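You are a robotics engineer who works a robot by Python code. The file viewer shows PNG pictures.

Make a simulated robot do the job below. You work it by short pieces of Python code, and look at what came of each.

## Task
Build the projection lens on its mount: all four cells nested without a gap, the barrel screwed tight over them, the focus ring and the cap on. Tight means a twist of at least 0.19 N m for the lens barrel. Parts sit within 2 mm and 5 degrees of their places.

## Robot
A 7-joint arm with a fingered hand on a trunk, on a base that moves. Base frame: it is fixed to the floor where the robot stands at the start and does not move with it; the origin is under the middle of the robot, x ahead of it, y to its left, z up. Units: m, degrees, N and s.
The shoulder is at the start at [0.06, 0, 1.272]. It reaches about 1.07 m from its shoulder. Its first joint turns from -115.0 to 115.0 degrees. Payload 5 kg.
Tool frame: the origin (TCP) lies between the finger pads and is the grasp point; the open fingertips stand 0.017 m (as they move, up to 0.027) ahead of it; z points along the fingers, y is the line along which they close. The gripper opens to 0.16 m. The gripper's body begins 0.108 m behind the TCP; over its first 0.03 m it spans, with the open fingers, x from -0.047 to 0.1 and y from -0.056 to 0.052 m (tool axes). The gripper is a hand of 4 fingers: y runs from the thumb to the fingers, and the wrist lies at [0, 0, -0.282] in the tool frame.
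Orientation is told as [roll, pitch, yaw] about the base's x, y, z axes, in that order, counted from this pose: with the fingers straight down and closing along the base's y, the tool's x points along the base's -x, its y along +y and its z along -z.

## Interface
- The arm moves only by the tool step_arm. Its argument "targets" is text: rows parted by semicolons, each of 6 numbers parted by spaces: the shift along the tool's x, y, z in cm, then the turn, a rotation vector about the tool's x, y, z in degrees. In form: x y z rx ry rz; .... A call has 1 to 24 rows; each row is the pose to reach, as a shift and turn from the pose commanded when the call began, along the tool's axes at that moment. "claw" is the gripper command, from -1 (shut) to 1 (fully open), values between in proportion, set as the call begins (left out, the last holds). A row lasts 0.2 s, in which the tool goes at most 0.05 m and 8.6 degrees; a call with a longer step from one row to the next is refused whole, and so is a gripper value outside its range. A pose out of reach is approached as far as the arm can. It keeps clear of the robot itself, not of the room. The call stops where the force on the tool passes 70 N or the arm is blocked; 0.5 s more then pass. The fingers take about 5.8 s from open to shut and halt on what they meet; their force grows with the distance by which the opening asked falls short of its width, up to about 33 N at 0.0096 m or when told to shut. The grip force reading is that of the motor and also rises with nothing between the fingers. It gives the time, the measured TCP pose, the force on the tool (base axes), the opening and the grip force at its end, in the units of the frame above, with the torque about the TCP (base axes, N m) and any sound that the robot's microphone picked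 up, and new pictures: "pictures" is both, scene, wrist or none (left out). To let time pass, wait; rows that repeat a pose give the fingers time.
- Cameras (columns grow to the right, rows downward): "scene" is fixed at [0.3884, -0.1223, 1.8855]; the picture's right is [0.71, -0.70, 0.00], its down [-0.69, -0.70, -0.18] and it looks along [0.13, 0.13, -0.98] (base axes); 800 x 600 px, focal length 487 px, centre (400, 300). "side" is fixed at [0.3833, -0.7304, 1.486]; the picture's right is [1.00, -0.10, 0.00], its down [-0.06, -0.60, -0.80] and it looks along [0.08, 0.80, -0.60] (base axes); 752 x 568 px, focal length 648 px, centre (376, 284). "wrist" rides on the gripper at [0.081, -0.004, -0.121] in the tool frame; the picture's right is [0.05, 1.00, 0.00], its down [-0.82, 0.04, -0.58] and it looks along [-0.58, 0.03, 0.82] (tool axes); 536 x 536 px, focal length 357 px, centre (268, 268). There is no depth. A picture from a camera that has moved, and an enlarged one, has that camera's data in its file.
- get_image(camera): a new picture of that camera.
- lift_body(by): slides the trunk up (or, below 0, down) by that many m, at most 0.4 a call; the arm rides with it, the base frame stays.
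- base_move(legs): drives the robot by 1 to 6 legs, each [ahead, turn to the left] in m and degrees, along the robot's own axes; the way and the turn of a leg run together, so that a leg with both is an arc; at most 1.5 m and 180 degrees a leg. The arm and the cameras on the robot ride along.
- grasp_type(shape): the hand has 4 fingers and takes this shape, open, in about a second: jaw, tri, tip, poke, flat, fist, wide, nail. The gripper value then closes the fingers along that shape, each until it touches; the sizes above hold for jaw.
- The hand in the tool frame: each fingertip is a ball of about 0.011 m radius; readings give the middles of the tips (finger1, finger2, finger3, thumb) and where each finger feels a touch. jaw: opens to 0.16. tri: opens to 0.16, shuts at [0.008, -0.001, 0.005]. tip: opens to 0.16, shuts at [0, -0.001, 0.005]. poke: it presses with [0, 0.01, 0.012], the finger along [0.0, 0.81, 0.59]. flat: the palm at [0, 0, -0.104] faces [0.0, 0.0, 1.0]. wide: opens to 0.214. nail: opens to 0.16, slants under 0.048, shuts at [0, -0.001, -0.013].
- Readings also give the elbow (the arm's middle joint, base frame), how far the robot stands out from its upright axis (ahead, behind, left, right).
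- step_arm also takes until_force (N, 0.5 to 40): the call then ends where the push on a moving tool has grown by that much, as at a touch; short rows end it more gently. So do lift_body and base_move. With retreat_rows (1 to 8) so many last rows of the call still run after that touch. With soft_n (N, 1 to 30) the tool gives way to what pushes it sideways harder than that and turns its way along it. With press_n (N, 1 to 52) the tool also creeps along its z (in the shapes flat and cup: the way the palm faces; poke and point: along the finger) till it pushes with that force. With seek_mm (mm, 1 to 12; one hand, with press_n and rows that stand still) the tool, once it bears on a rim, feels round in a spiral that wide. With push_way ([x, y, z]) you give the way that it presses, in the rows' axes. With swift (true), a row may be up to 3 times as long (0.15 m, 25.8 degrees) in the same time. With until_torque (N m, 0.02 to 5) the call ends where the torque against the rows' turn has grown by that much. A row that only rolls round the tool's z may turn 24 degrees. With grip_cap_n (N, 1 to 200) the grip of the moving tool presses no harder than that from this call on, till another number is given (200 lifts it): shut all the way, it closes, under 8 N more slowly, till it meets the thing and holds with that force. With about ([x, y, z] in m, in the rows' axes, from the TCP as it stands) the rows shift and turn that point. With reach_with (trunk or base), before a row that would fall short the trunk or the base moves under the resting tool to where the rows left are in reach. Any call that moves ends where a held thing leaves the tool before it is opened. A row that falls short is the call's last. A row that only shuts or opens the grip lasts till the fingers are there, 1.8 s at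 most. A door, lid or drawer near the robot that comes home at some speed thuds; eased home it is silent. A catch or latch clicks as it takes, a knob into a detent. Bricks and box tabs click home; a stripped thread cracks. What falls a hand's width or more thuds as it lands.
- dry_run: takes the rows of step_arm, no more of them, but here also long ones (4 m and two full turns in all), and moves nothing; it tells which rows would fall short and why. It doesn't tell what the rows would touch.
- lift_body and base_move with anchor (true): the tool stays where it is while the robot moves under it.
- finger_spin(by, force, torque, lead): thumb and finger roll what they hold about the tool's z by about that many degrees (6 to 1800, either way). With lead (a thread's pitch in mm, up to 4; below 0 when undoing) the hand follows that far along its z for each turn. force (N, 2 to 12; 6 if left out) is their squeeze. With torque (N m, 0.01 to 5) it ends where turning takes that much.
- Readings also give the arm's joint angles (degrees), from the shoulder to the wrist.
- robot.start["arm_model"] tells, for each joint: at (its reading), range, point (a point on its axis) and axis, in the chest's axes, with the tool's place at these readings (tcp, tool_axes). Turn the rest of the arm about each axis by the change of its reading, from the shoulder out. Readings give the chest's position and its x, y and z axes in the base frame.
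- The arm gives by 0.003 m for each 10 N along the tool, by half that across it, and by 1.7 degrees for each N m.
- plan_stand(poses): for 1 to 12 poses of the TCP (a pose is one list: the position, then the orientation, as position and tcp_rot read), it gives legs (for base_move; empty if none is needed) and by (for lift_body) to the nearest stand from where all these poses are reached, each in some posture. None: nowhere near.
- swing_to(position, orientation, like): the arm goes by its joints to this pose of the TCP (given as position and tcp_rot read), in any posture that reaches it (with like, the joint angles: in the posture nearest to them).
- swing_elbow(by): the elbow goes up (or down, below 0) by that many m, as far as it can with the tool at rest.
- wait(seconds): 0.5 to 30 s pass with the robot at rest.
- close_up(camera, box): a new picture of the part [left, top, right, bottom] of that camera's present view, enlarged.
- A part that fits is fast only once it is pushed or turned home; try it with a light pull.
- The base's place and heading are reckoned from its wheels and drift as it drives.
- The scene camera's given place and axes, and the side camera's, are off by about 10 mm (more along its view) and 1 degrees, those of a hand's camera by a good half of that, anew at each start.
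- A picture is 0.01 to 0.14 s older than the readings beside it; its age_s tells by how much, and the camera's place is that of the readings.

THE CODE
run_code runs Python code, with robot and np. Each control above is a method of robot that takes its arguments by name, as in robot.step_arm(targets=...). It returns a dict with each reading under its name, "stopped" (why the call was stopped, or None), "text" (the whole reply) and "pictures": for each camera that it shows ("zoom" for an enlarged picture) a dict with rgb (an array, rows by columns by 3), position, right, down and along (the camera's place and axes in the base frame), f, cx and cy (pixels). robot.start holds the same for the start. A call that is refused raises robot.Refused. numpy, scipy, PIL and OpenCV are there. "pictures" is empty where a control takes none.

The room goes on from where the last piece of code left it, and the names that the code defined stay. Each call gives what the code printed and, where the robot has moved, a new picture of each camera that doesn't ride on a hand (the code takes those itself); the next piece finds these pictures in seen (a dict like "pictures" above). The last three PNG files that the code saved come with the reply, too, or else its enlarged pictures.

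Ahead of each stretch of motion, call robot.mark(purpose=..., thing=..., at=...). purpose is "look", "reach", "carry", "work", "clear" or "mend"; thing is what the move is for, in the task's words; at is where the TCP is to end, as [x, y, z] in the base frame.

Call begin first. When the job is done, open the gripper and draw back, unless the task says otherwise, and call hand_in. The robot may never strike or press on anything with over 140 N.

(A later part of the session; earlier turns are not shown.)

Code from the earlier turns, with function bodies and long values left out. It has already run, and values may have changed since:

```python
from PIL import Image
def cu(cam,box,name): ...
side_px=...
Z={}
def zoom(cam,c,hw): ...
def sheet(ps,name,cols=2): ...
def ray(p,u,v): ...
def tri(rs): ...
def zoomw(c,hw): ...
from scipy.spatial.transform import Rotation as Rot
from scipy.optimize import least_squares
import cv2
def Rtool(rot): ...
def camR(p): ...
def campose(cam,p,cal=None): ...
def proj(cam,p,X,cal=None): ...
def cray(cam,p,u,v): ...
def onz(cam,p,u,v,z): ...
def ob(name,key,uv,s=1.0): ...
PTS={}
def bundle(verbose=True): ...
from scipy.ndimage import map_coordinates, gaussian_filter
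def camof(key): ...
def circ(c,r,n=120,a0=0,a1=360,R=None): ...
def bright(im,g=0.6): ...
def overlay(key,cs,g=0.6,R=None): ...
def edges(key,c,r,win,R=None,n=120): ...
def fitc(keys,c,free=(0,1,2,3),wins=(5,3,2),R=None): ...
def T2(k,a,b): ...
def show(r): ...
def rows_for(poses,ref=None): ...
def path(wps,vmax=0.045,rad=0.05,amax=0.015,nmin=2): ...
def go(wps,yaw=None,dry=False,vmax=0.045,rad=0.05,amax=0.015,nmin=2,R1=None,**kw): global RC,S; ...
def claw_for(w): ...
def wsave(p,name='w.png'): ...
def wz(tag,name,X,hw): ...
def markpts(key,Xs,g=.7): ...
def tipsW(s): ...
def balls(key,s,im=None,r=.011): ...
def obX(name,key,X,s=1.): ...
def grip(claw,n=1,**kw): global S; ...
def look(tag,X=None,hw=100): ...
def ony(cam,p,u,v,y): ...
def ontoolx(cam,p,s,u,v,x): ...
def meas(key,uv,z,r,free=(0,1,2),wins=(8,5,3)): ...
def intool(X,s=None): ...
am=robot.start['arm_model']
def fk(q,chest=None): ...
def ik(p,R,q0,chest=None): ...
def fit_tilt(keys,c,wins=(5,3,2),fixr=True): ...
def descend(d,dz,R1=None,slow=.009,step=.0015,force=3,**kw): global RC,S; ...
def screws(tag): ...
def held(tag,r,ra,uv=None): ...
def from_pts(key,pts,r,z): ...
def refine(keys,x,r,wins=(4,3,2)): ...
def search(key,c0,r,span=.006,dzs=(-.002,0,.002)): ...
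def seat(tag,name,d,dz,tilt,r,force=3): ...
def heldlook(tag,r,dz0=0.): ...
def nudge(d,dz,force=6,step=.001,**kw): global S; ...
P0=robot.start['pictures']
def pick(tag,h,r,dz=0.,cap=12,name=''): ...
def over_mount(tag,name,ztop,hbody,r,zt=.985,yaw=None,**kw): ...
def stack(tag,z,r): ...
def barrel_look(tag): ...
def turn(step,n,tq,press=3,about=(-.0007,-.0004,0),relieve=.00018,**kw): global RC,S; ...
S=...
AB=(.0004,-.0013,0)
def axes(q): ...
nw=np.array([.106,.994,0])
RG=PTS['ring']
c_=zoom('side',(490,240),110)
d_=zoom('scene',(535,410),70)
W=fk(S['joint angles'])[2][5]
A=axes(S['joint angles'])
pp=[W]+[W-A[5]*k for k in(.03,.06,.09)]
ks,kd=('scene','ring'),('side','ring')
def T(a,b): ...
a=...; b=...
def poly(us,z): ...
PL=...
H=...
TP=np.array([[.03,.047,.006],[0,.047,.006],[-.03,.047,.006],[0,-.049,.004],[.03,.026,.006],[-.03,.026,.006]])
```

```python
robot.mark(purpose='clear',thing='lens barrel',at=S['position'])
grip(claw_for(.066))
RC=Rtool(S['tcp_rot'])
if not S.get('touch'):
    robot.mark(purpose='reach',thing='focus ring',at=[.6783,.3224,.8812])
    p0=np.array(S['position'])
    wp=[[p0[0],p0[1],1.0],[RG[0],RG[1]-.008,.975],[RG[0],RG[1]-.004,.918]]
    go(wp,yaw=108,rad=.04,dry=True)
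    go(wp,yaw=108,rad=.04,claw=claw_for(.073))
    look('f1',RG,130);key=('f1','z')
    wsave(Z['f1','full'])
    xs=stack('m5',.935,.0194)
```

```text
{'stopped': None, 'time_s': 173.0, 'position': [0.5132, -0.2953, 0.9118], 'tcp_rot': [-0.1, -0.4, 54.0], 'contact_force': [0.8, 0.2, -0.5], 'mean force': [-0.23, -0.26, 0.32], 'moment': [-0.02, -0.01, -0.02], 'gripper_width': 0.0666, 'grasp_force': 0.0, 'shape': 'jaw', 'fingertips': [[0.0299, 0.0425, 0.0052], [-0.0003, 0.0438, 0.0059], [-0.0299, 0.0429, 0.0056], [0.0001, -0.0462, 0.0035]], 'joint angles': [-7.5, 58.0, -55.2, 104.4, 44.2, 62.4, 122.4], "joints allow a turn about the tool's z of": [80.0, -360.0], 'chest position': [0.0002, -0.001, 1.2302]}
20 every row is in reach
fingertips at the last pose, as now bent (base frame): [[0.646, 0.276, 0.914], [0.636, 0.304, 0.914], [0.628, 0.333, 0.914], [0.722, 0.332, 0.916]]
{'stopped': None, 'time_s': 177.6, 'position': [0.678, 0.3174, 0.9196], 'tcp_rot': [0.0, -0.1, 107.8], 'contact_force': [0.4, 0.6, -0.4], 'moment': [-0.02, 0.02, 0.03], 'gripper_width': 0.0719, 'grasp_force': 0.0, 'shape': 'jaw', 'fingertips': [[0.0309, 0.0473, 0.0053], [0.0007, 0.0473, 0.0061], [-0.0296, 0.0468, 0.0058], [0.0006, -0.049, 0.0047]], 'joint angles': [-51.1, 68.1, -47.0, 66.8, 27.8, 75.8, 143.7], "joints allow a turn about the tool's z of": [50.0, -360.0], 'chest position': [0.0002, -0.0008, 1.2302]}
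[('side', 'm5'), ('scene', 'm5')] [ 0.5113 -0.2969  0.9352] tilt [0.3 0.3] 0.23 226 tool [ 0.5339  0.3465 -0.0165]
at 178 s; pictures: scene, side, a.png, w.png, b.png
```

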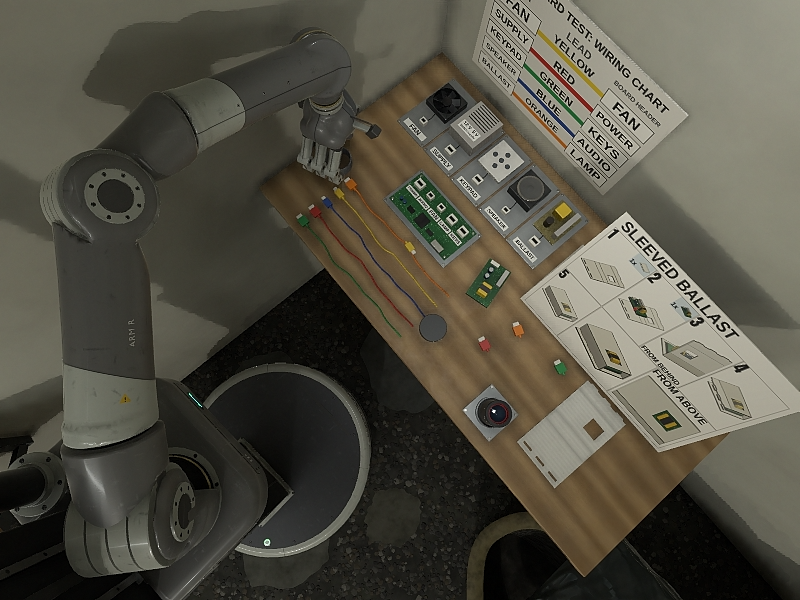

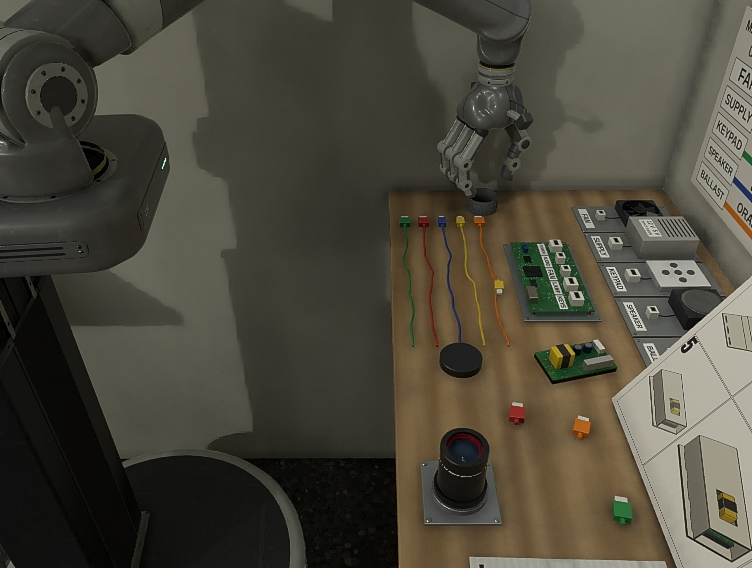

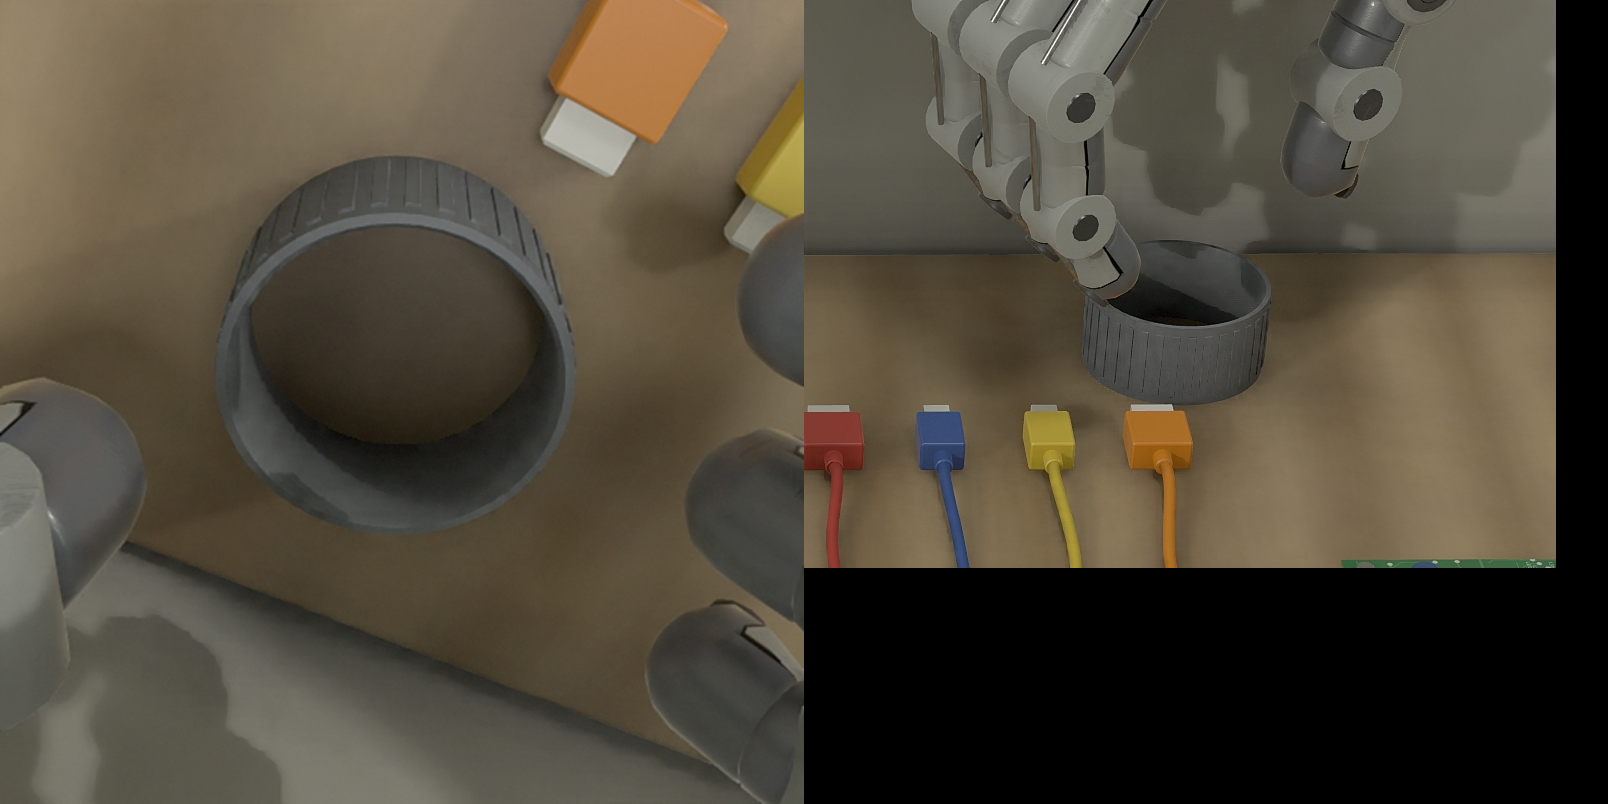

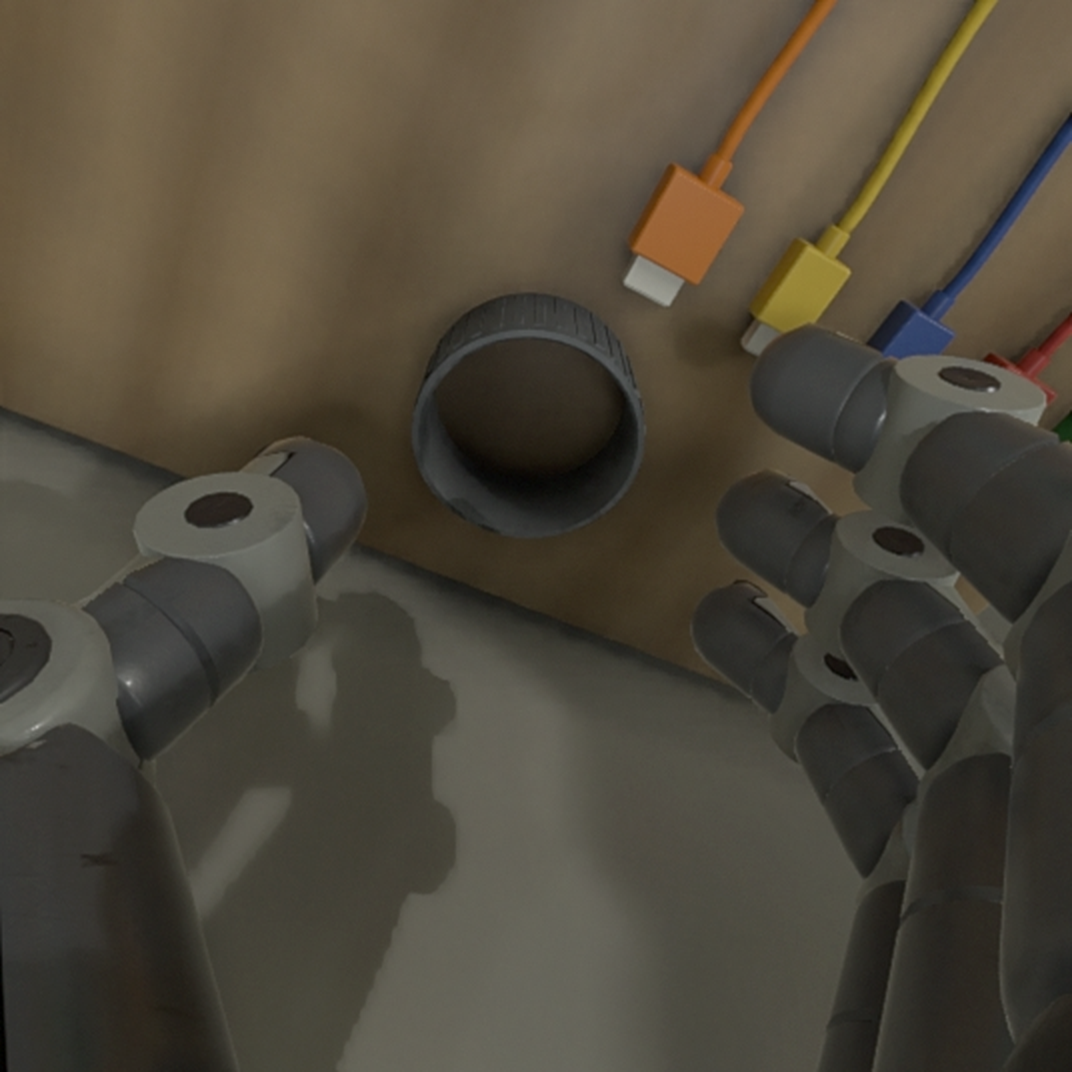

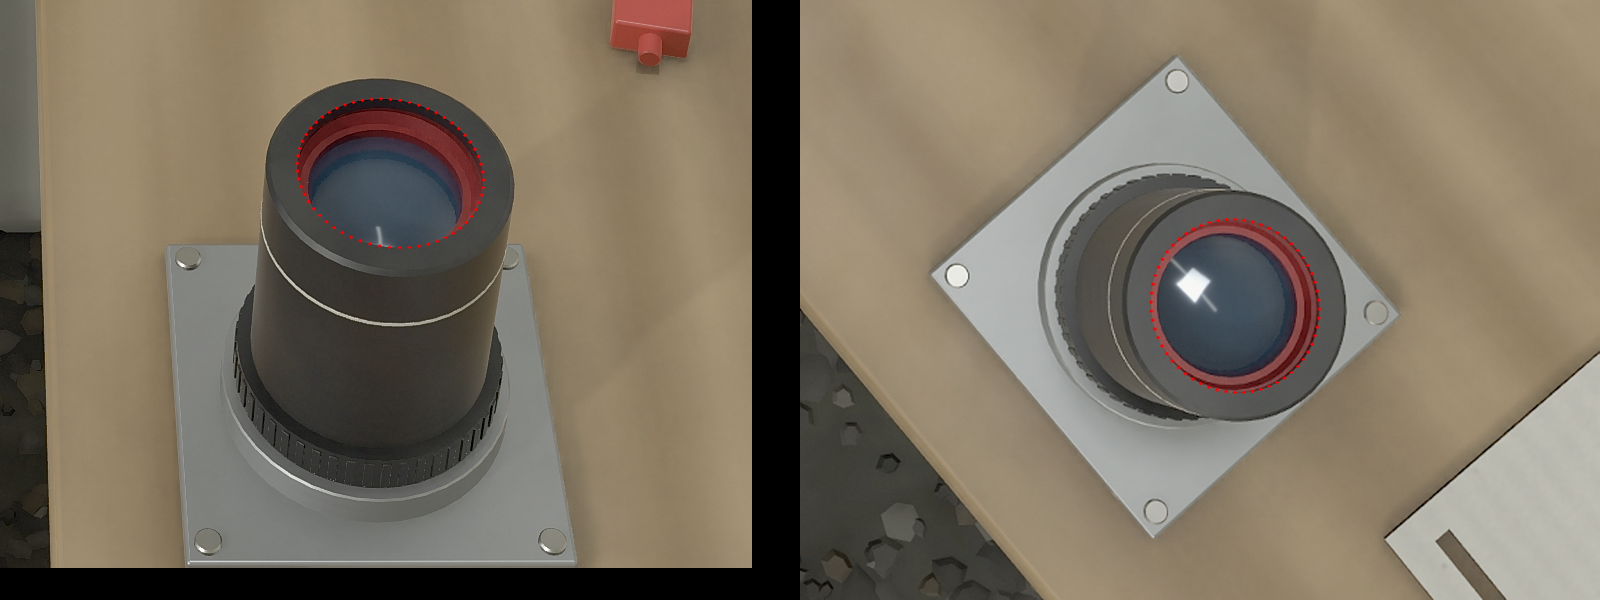

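```python
def searchm(key,c0,rs,span=.005,dzs=(-.002,0,.002)):
    p=Z[key];edges(key,c0,rs[0],2);g=p['_g'];gm=np.sqrt(sum((a**2).sum(-1) for a in np.gradient(g,axis=(0,1))));gm=gaussian_filter(np.minimum(gm,8),1.2)
    best=(-1,None);C=np.concatenate([circ([0,0,0],r,60) for r in rs])
    for dx in np.arange(-span,span+1e-6,.0004):
        for dy in np.arange(-span,span+1e-6,.0004):
            for dz in dzs:
                c=np.array(c0)+[dx,dy,dz];U=proj(camof(key),p,c+C)-.5
                s=map_coordinates(gm,[U[:,1],U[:,0]],order=1).sum()
                if s>best[0]:best=(s,c)
    return best[1]
def refinem(keys,x,rs,wins=(4,3,2,2)):
    Rf=lambda x:Rot.from_rotvec([x[3],x[4],0]).as_matrix();x=np.array(x[:5]);kr=[(k,r) for k in keys for r in rs]
    for win in wins:
        E=[edges(k,x[:3],r,win,Rf(x)) for k,r in kr]
        res=lambda x:np.concatenate([(((proj(camof(k),Z[k],circ(x[:3],r,R=Rf(x)))-e[0])*e[1]).sum(1))[e[2]] for (k,r),e in zip(kr,E)])
        s=least_squares(res,x,loss='cauchy',f_scale=.7,x_scale=[.001]*3+[.03]*2);x=s.x
    print(keys,x[:3],'tilt',np.degrees(x[3:5]).round(1),np.median(abs(s.fun)).round(2),len(s.fun),'tool',intool(x))
    return x,Rf(x)
key=('f1','h');wz('f1','h',RG,80)
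c=searchm(key,RG,[.0274,.029]);print(c)
print([fitc([key],list(c)+[r],free=(0,1,3),wins=(4,3,2)) for r in(.0274,.029)])
RR=[.0274,.029]
h,R=refinem([key],np.r_[c,0,0],RR)
Image.fromarray(cv2.resize(overlay(key,[list(h[:3])+[r] for r in RR]+[list(h[:3]-[0,0,.029])+[r] for r in RR],R=R),(1072,1072),interpolation=cv2.INTER_CUBIC)).save('a.png')
```

```text
[0.68   0.3203 0.882 ]
[(array([0.6801, 0.3203, 0.882 , 0.0273]), 0.24, 112), (array([0.6801, 0.3203, 0.882 , 0.0289]), 0.24, 114)]
[('f1', 'h')] [0.68   0.3205 0.8816] tilt [-0.2 -0. ] 0.23 227 tool [-0.0023 -0.0029  0.038 ]
at 178 s; pictures: a.png
```

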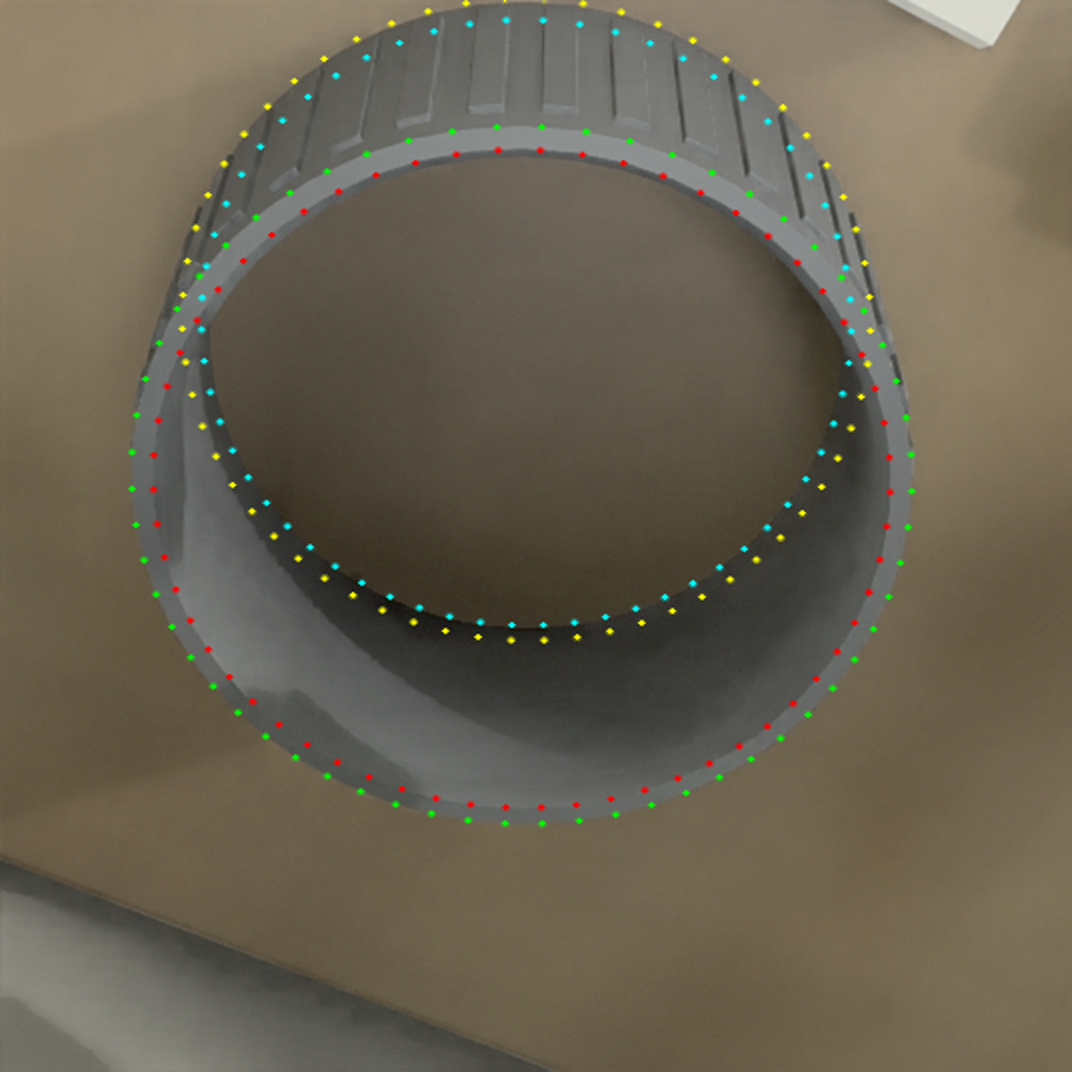

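```python
t=np.array([.6793,.3210,.8809])
robot.mark(purpose='reach',thing='focus ring',at=t.tolist())
go([t+[0,0,.026],t],vmax=.01,amax=.005,until_force=4)
def ring_look(tag,dz0=.001,side=True):
    look(tag,np.array(S['position'])-[0,0,.025],170);key=(tag,'h');c0=np.array(S['position'])+[0,0,dz0];wz(tag,'h',c0,105)
    x,R=refinem([key],np.r_[searchm(key,c0,RR),0,0],RR,(5,4,3,3,2,2))
    ks=('side',tag);x2,R2=x,R
    if side:
        x2,R2=refinem([ks],np.r_[searchm(ks,x[:3],RR,.004,(0,)),x[3:5]],RR,(3,2,2));print('screws',screws(tag))
    mdl=lambda x,R:[list(x[:3])+[r] for r in RR]+[list(x[:3]-R[:,2]*.0285)+[.029]]
    sheet([cv2.resize(overlay((tag,'z'),mdl(x,R),R=R),(804,804)),overlay(ks,mdl(x2,R2),R=R2)],'a.png')
    return x,x2
x,_=ring_look('f2',side=False);it=intool(x)
if abs(it[0])<.003 and abs(it[1])<.004 and -.004<it[2]<.0012 and not S.get('touch'):
    grip(-1,grip_cap_n=14)
    x,_=ring_look('f3',side=False)
```

```text
{'stopped': None, 'time_s': 179.8, 'position': [0.6808, 0.3206, 0.88], 'tcp_rot': [0.0, -0.1, 107.8], 'contact_force': [-0.3, -0.2, -0.5], 'moment': [-0.01, -0.01, 0.03], 'gripper_width': 0.0719, 'grasp_force': 0.0, 'shape': 'jaw', 'fingertips': [[0.0309, 0.0473, 0.0053], [0.0007, 0.0473, 0.0061], [-0.0296, 0.0468, 0.0058], [0.0006, -0.049, 0.0047]], 'joint angles': [-50.0, 71.9, -45.7, 64.7, 30.0, 73.2, 144.8], "joints allow a turn about the tool's z of": [40.0, -360.0], 'chest position': [0.0003, -0.0006, 1.2302]}
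[('f2', 'h')] [0.6805 0.3207 0.8803] tilt [-0.3 -0.1] 0.23 216 tool [-0.0002  0.0003 -0.0003]
{'stopped': None, 'time_s': 182.5, 'position': [0.6808, 0.3207, 0.8804], 'tcp_rot': [0.0, -0.1, 107.8], 'contact_force': [0.1, -0.2, 0.2], 'mean force': [0.25, -0.1, 0.04], 'moment': [0.02, 0.0, -0.01], 'gripper_width': 0.0441, 'grasp_force': 14.2, 'shape': 'jaw', 'fingertips': [[0.0297, 0.0213, 0.0066], [-0.0004, 0.0378, 0.0055], [-0.0301, 0.0253, 0.0057], [-0.0001, -0.0379, 0.0038]], 'touch': [[0.0246, 0.0156, 0.0057], [-0.001, 0.0308, 0.006], [-0.025, 0.0186, 0.0063], [0.0015, -0.0286, 0.0038]], 'joint angles': [-50.1, 71.9, -45.7, 64.7, 30.0, 73.2, 144.8], "joints allow a turn about the tool's z of": [40.0, -360.0], 'chest position': [0.0002, -0.0007, 1.2302]}
[('f3', 'h')] [0.6802 0.32   0.881 ] tilt [ 0.1 -1.2] 0.25 194 tool [ 0.0005  0.0008 -0.0006]
at 182 s; pictures: scene, side, a.png
```

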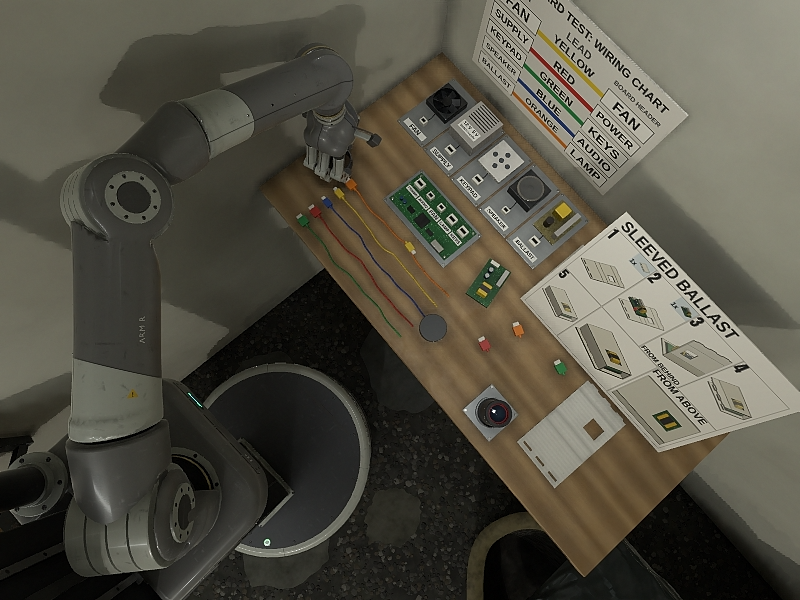

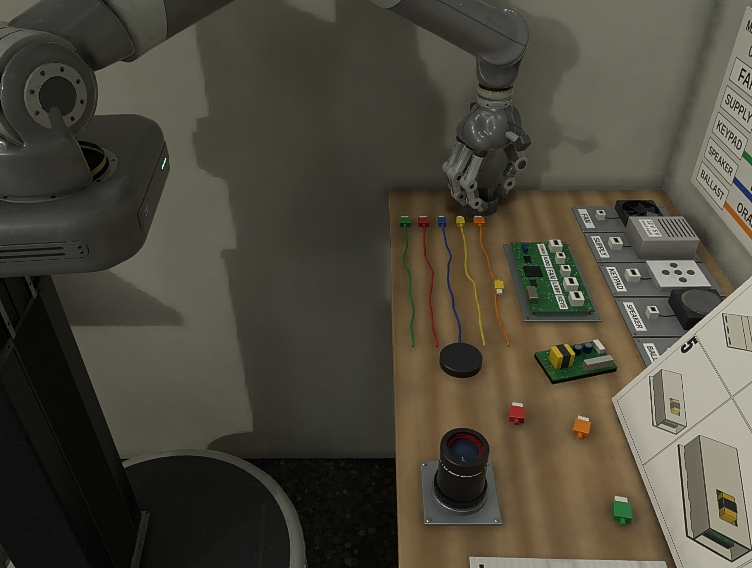

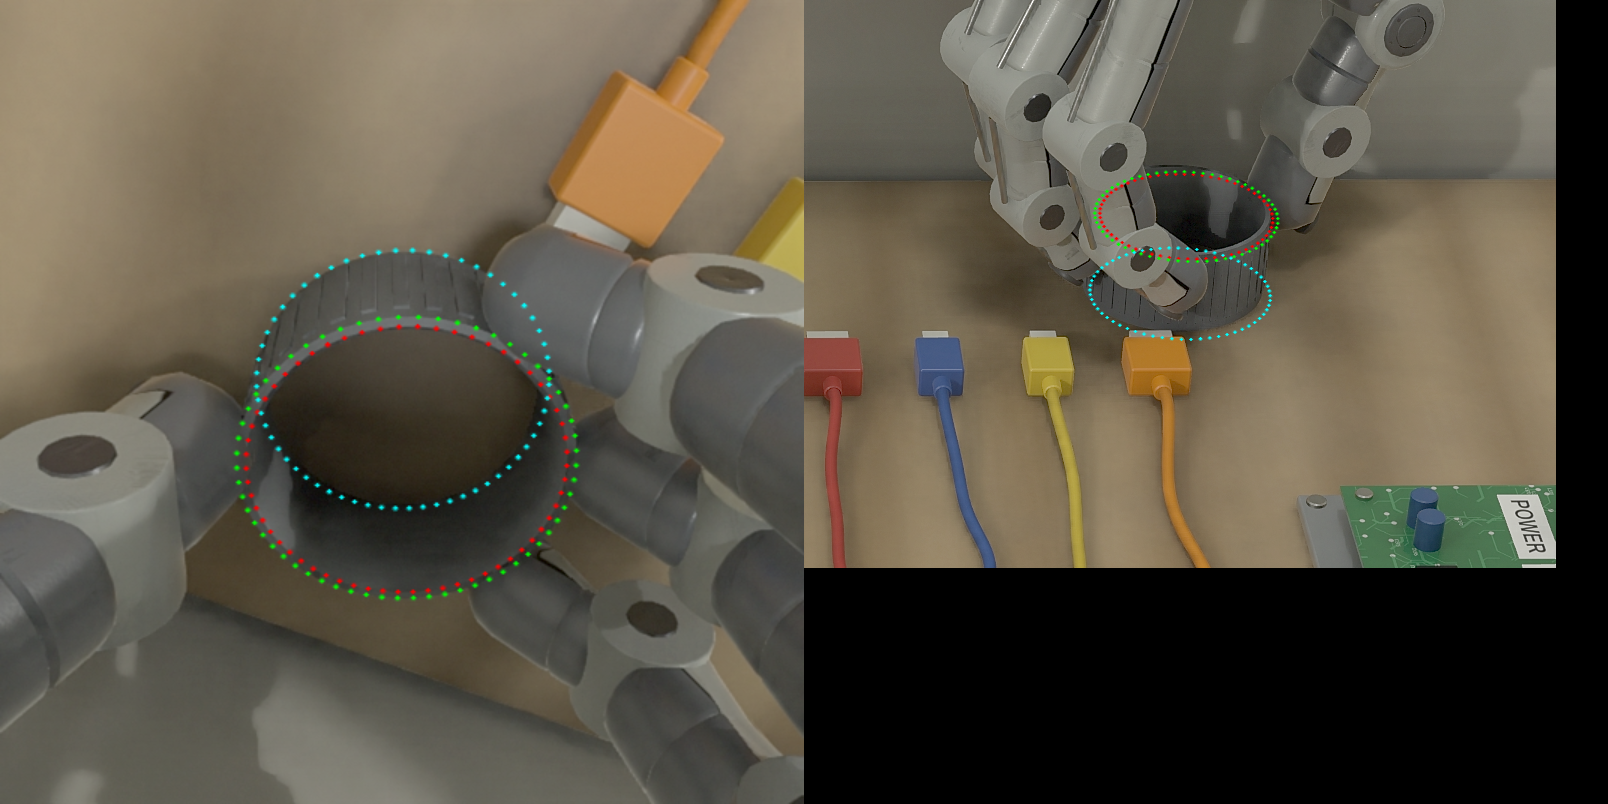

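```python
A0=np.array([.5113,-.2969,.935])
robot.mark(purpose='carry',thing='focus ring',at=[.5113,-.2969,.904])
p0=np.array(S['position'])
go([[p0[0]-.005,p0[1]-.025,.985],[A0[0],A0[1],1.005],[A0[0],A0[1],.973]],yaw=-125,rad=.04)
x,x2=ring_look('f4')
```

```text
{'stopped': None, 'time_s': 187.1, 'position': [0.5085, -0.2981, 0.9721], 'tcp_rot': [0.2, 0.1, -125.1], 'contact_force': [-0.1, -0.8, 0.8], 'moment': [0.0, 0.02, 0.0], 'gripper_width': 0.044, 'grasp_force': 13.9, 'shape': 'jaw', 'fingertips': [[0.0297, 0.0213, 0.0066], [-0.0004, 0.0378, 0.0055], [-0.0301, 0.0253, 0.0057], [-0.0001, -0.0379, 0.0038]], 'touch': [[0.0239, 0.0154, 0.0062], [-0.0009, 0.0303, 0.006], [-0.0257, 0.0194, 0.006], [0.0002, -0.0284, 0.0034]], 'joint angles': [18.1, 36.0, -19.4, 104.9, 4.4, 48.7, -24.6], "joints allow a turn about the tool's z of": [280.0, -190.0], 'chest position': [0.0001, -0.0009, 1.2302]}
[('f4', 'h')] [ 0.5107 -0.2984  0.9732] tilt [1.8 1.2] 0.27 162 tool [ 0.001   0.002  -0.0011]
[('side', 'f4')] [ 0.5082 -0.2991  0.9738] tilt [0.8 1.3] 0.24 178 tool [-0.001   0.0004 -0.0017]
screws [(array([-0.0011, -0.0003]), np.float64(0.0029), 0.77), (array([ 0.0028, -0.0002]), np.float64(0.0037), 0.93)]
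at 187 s; pictures: scene, side, a.png
```

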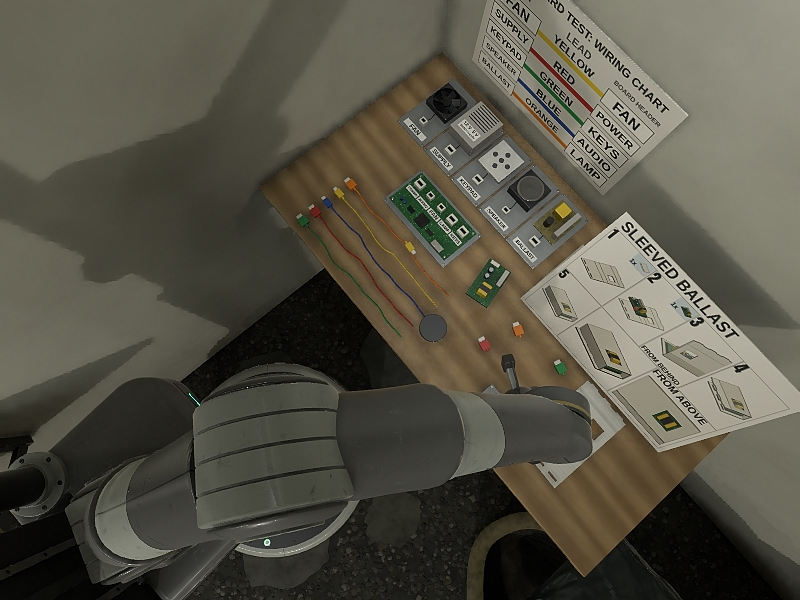

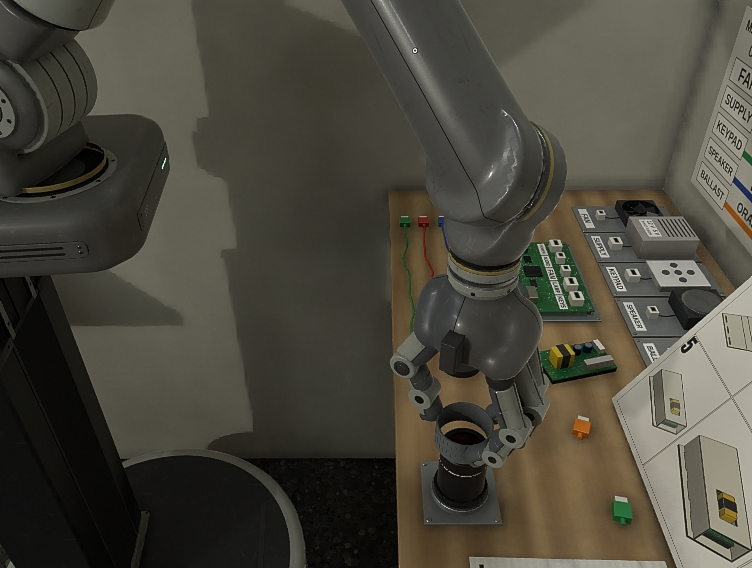

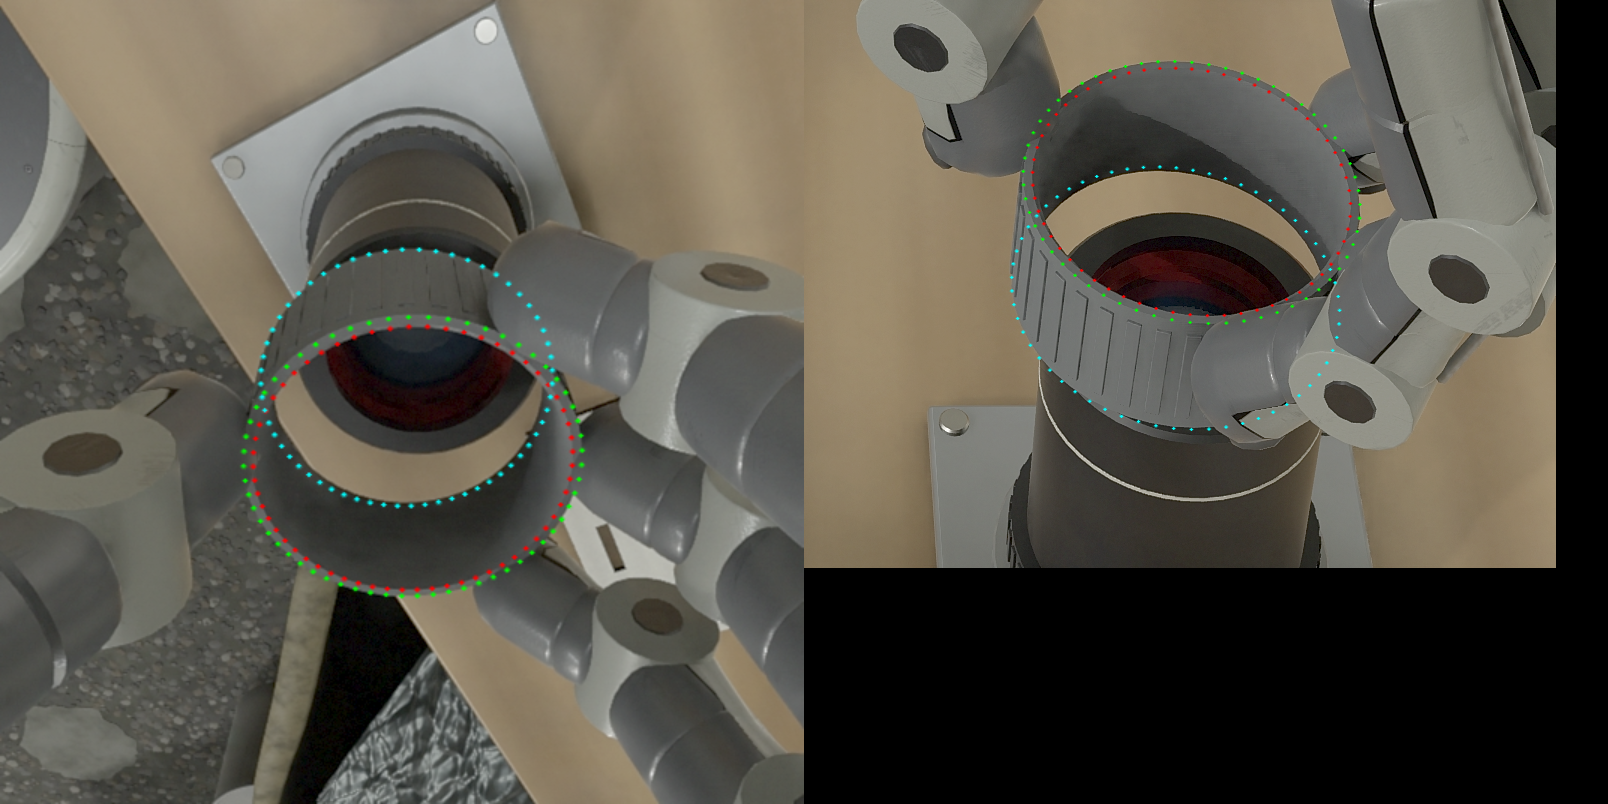

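```python
key=('f4','h')
c=searchm(key,A0+[.002,0,0],[.0194,.0255],.004,(0,));print(c)
fb=fitc([key],list(c)+[.0194],free=(0,1),wins=(4,3,2));print(fb,'wrist offset',fb[0][:2]-x[:2],'side offset',A0[:2]-x2[:2])
print(fitc([key],list(c-[0,0,.0167])+[.0259],free=(0,1),wins=(4,3,2)))
Image.fromarray(cv2.resize(overlay(key,[fb[0],list(fb[0][:3]-[0,0,.0167])+[.0259]]),(1072,1072),interpolation=cv2.INTER_CUBIC)).save('a.png')
```

```text
[ 0.5141 -0.2957  0.935 ]
(array([ 0.5142, -0.2958,  0.935 ,  0.0194]), 0.04, 62) wrist offset [0.0036 0.0026] side offset [0.0031 0.0022]
(array([ 0.5139, -0.2961,  0.9183,  0.0259]), 0.49, 42)
at 187 s; pictures: a.png
```

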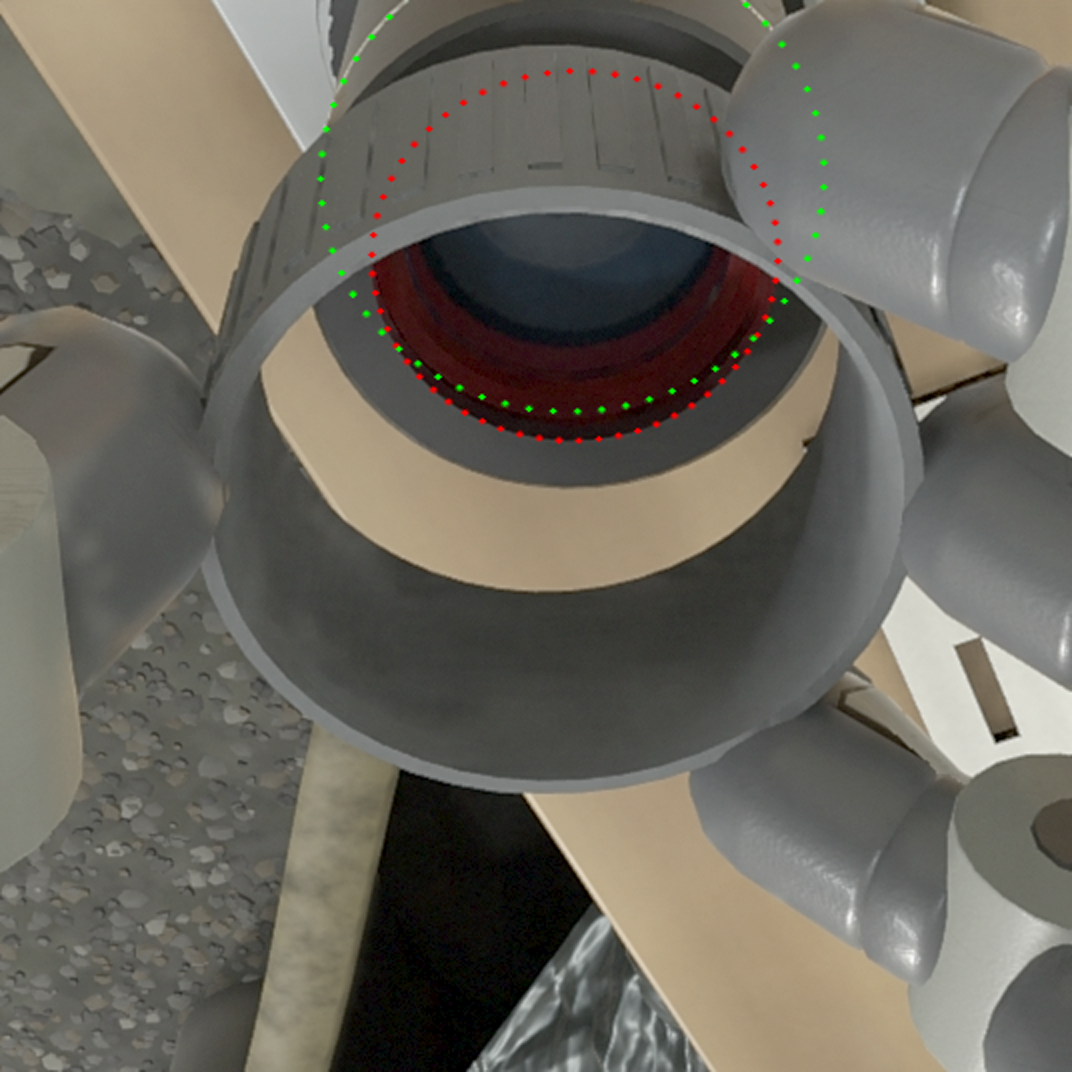

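```python
p0=np.array(S['position']);d=np.array([.0032,.0023,0]);R1=Rot.from_rotvec(np.radians([-1.1,-1.1,0])).as_matrix()@RC
zs=[.001,.003,.005,.007,.009,.011,.013,.016,.02,.024,.028,.032,.036,.04,.045,.05,.055,.059,.063,.066,.068,.07,.072,.074]
robot.mark(purpose='carry',thing='focus ring',at=(p0+d-[0,0,.069]).round(4).tolist())
S=robot.step_arm(targets=rows_for([(p0+d-[0,0,z],R1) for z in zs],RC),until_force=7);RC=R1;show(S)
x,x2=ring_look('f5')
```

```text
{'stopped': "stopped in row 24: the force on the tool changed by as much as was asked; the commanded pose now lies on the row's line, as far along as the tool got", 'time_s': 192.6, 'position': [0.511, -0.2943, 0.9018], 'tcp_rot': [1.3, -0.1, -125.2], 'contact_force': [0.5, 0.5, 2.1], 'moment': [0.05, 0.05, 0.0], 'gripper_width': 0.044, 'grasp_force': 14.0, 'shape': 'jaw', 'fingertips': [[0.0303, 0.0199, 0.006], [-0.0004, 0.0378, 0.0055], [-0.0301, 0.0253, 0.0057], [-0.0004, -0.0386, 0.0032]], 'touch': [[0.0243, 0.0144, 0.0063], [-0.0012, 0.0292, 0.0057], [-0.0243, 0.0176, 0.006], [0.0011, -0.0296, 0.0039]], 'joint angles': [19.0, 43.2, -17.5, 105.5, 11.7, 38.6, -24.8], "joints allow a turn about the tool's z of": [250.0, -200.0], 'chest position': [0.0001, -0.0011, 1.2307], 'stopped in row 24': "the force on the tool changed by as much as was asked; the commanded pose now lies on the row's line, as far along as the tool got"}
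[('f5', 'h')] [ 0.513  -0.2961  0.9034] tilt [-1.8 -0.8] 0.28 118 tool [-0.0003  0.0027 -0.0015]
[('side', 'f5')] [ 0.5109 -0.2958  0.9033] tilt [-0.9  0.2] 0.25 129 tool [-0.0013  0.0008 -0.0015]
screws [(array([ 0.0038, -0.0017]), np.float64(0.0077), 0.91), (array([0.0023, 0.0004]), np.float64(0.0035), 0.95)]
at 193 s; pictures: scene, side, a.png
```

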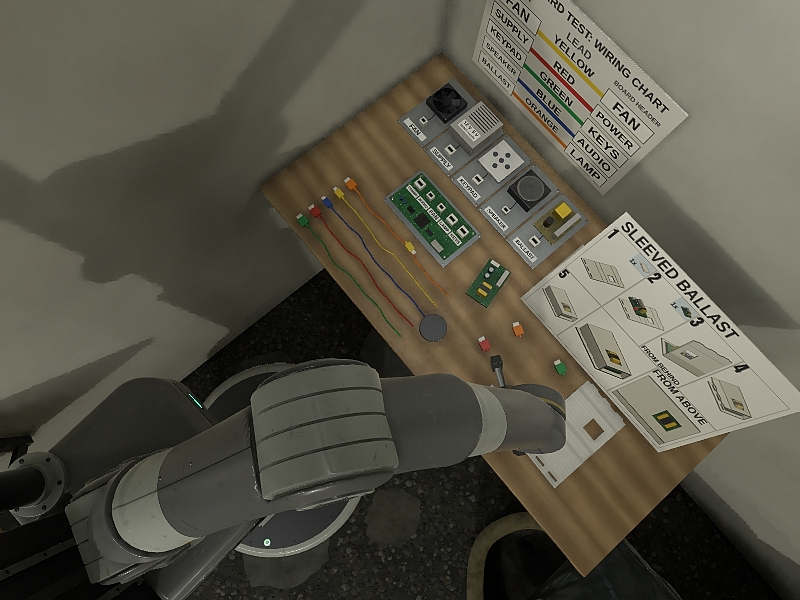

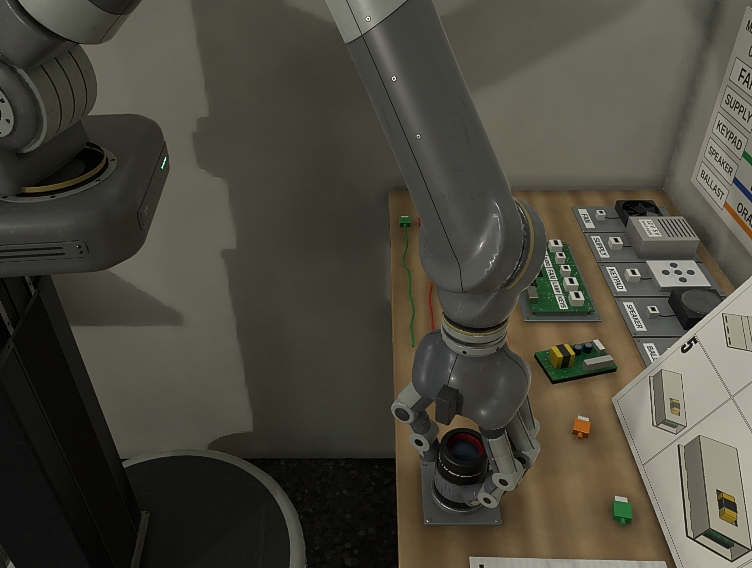

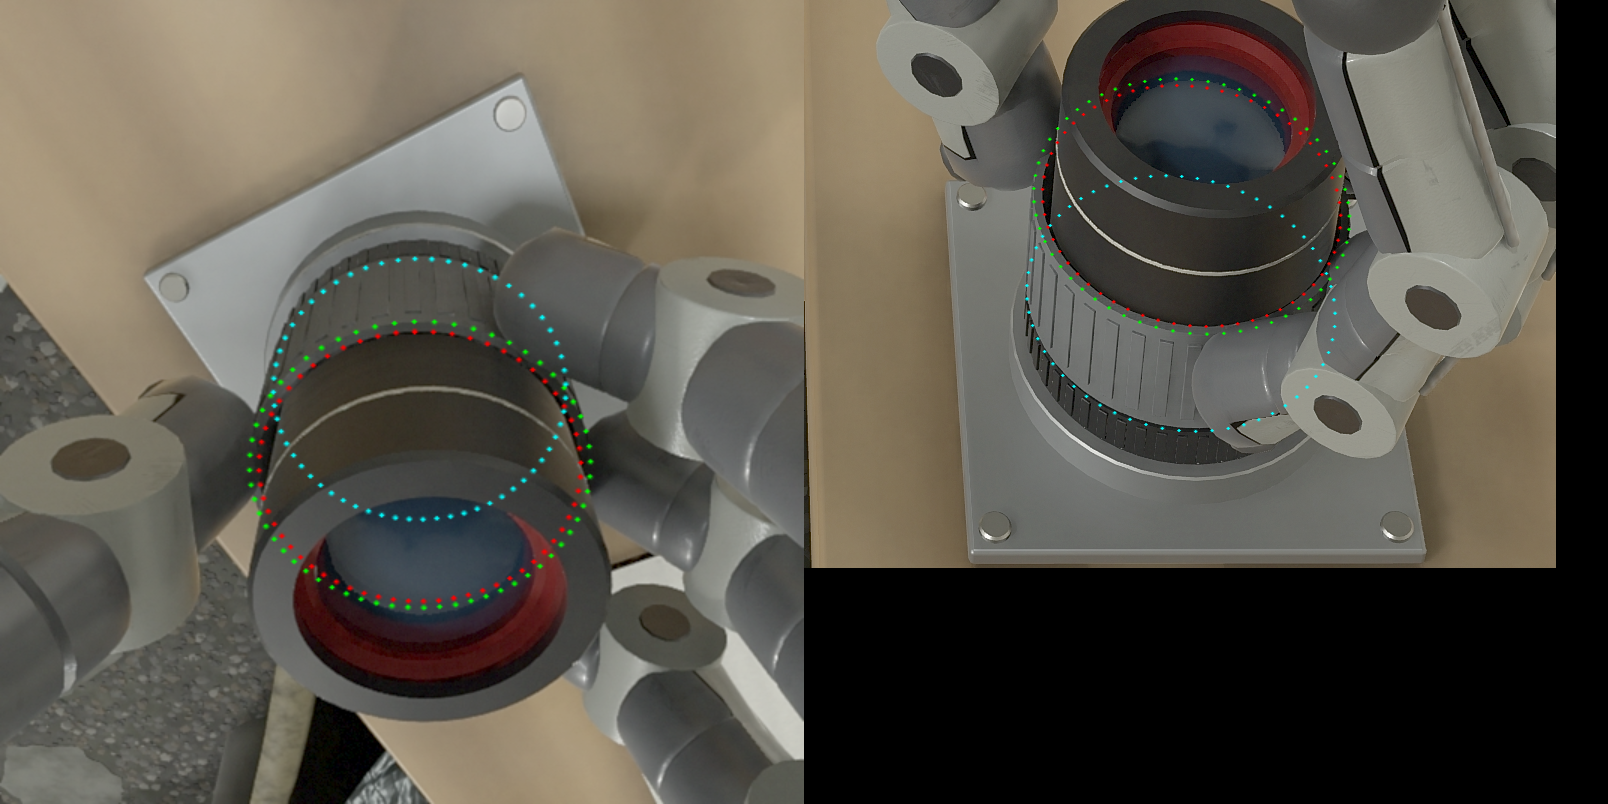

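```python
a=zoom('side',proj('side',P0['side'],[A0[0]-.01,A0[1]-.015,.878]),28);Z['side','rj']=a
wz('f5','rj',np.array([A0[0],A0[1],.878])+Rtool(S['tcp_rot'])@np.array([.028,-.005,0]),50)
sheet([cv2.resize(bright(Z['f5','rj']['rgb'],.5),(804,804),interpolation=cv2.INTER_CUBIC),cv2.resize(bright(a['rgb'],.5),None,fx=1.4,fy=1.4,interpolation=cv2.INTER_CUBIC)],'a.png')
print(S['text'][-400:])
ks=[('side','cap'),('scene','cap')];CP=PTS['cap']
Z['side','cap2']=zoom('side',side_px['cap'],36)
for r in(.0278,.0288):print(fitc([ks[1]],list(CP)+[r],free=(0,1,3),wins=(3,2,2)))
```

```text
trunk travel left (down, up): [-0.84, 0.15]
robot x, y, heading: [-0.0023, -0.0038, -0.1]
stands out: [0.594, 0.302, 0.345, 0.372]
chest position: [0.0001, -0.0011, 1.2307]
chest axes: [[1.0, 0.0001, 0.0], [-0.0001, 1.0, 0.0001], [0.0, -0.0001, 1.0]]
stopped in row 24: the force on the tool changed by as much as was asked; the commanded pose now lies on the row's line, as far along as the tool got
(array([ 0.5543, -0.09  ,  0.8654,  0.0285]), 0.02, 120)
(array([ 0.5547, -0.0899,  0.8654,  0.0289]), 0.31, 104)
at 193 s; pictures: none, as the robot has not moved
```

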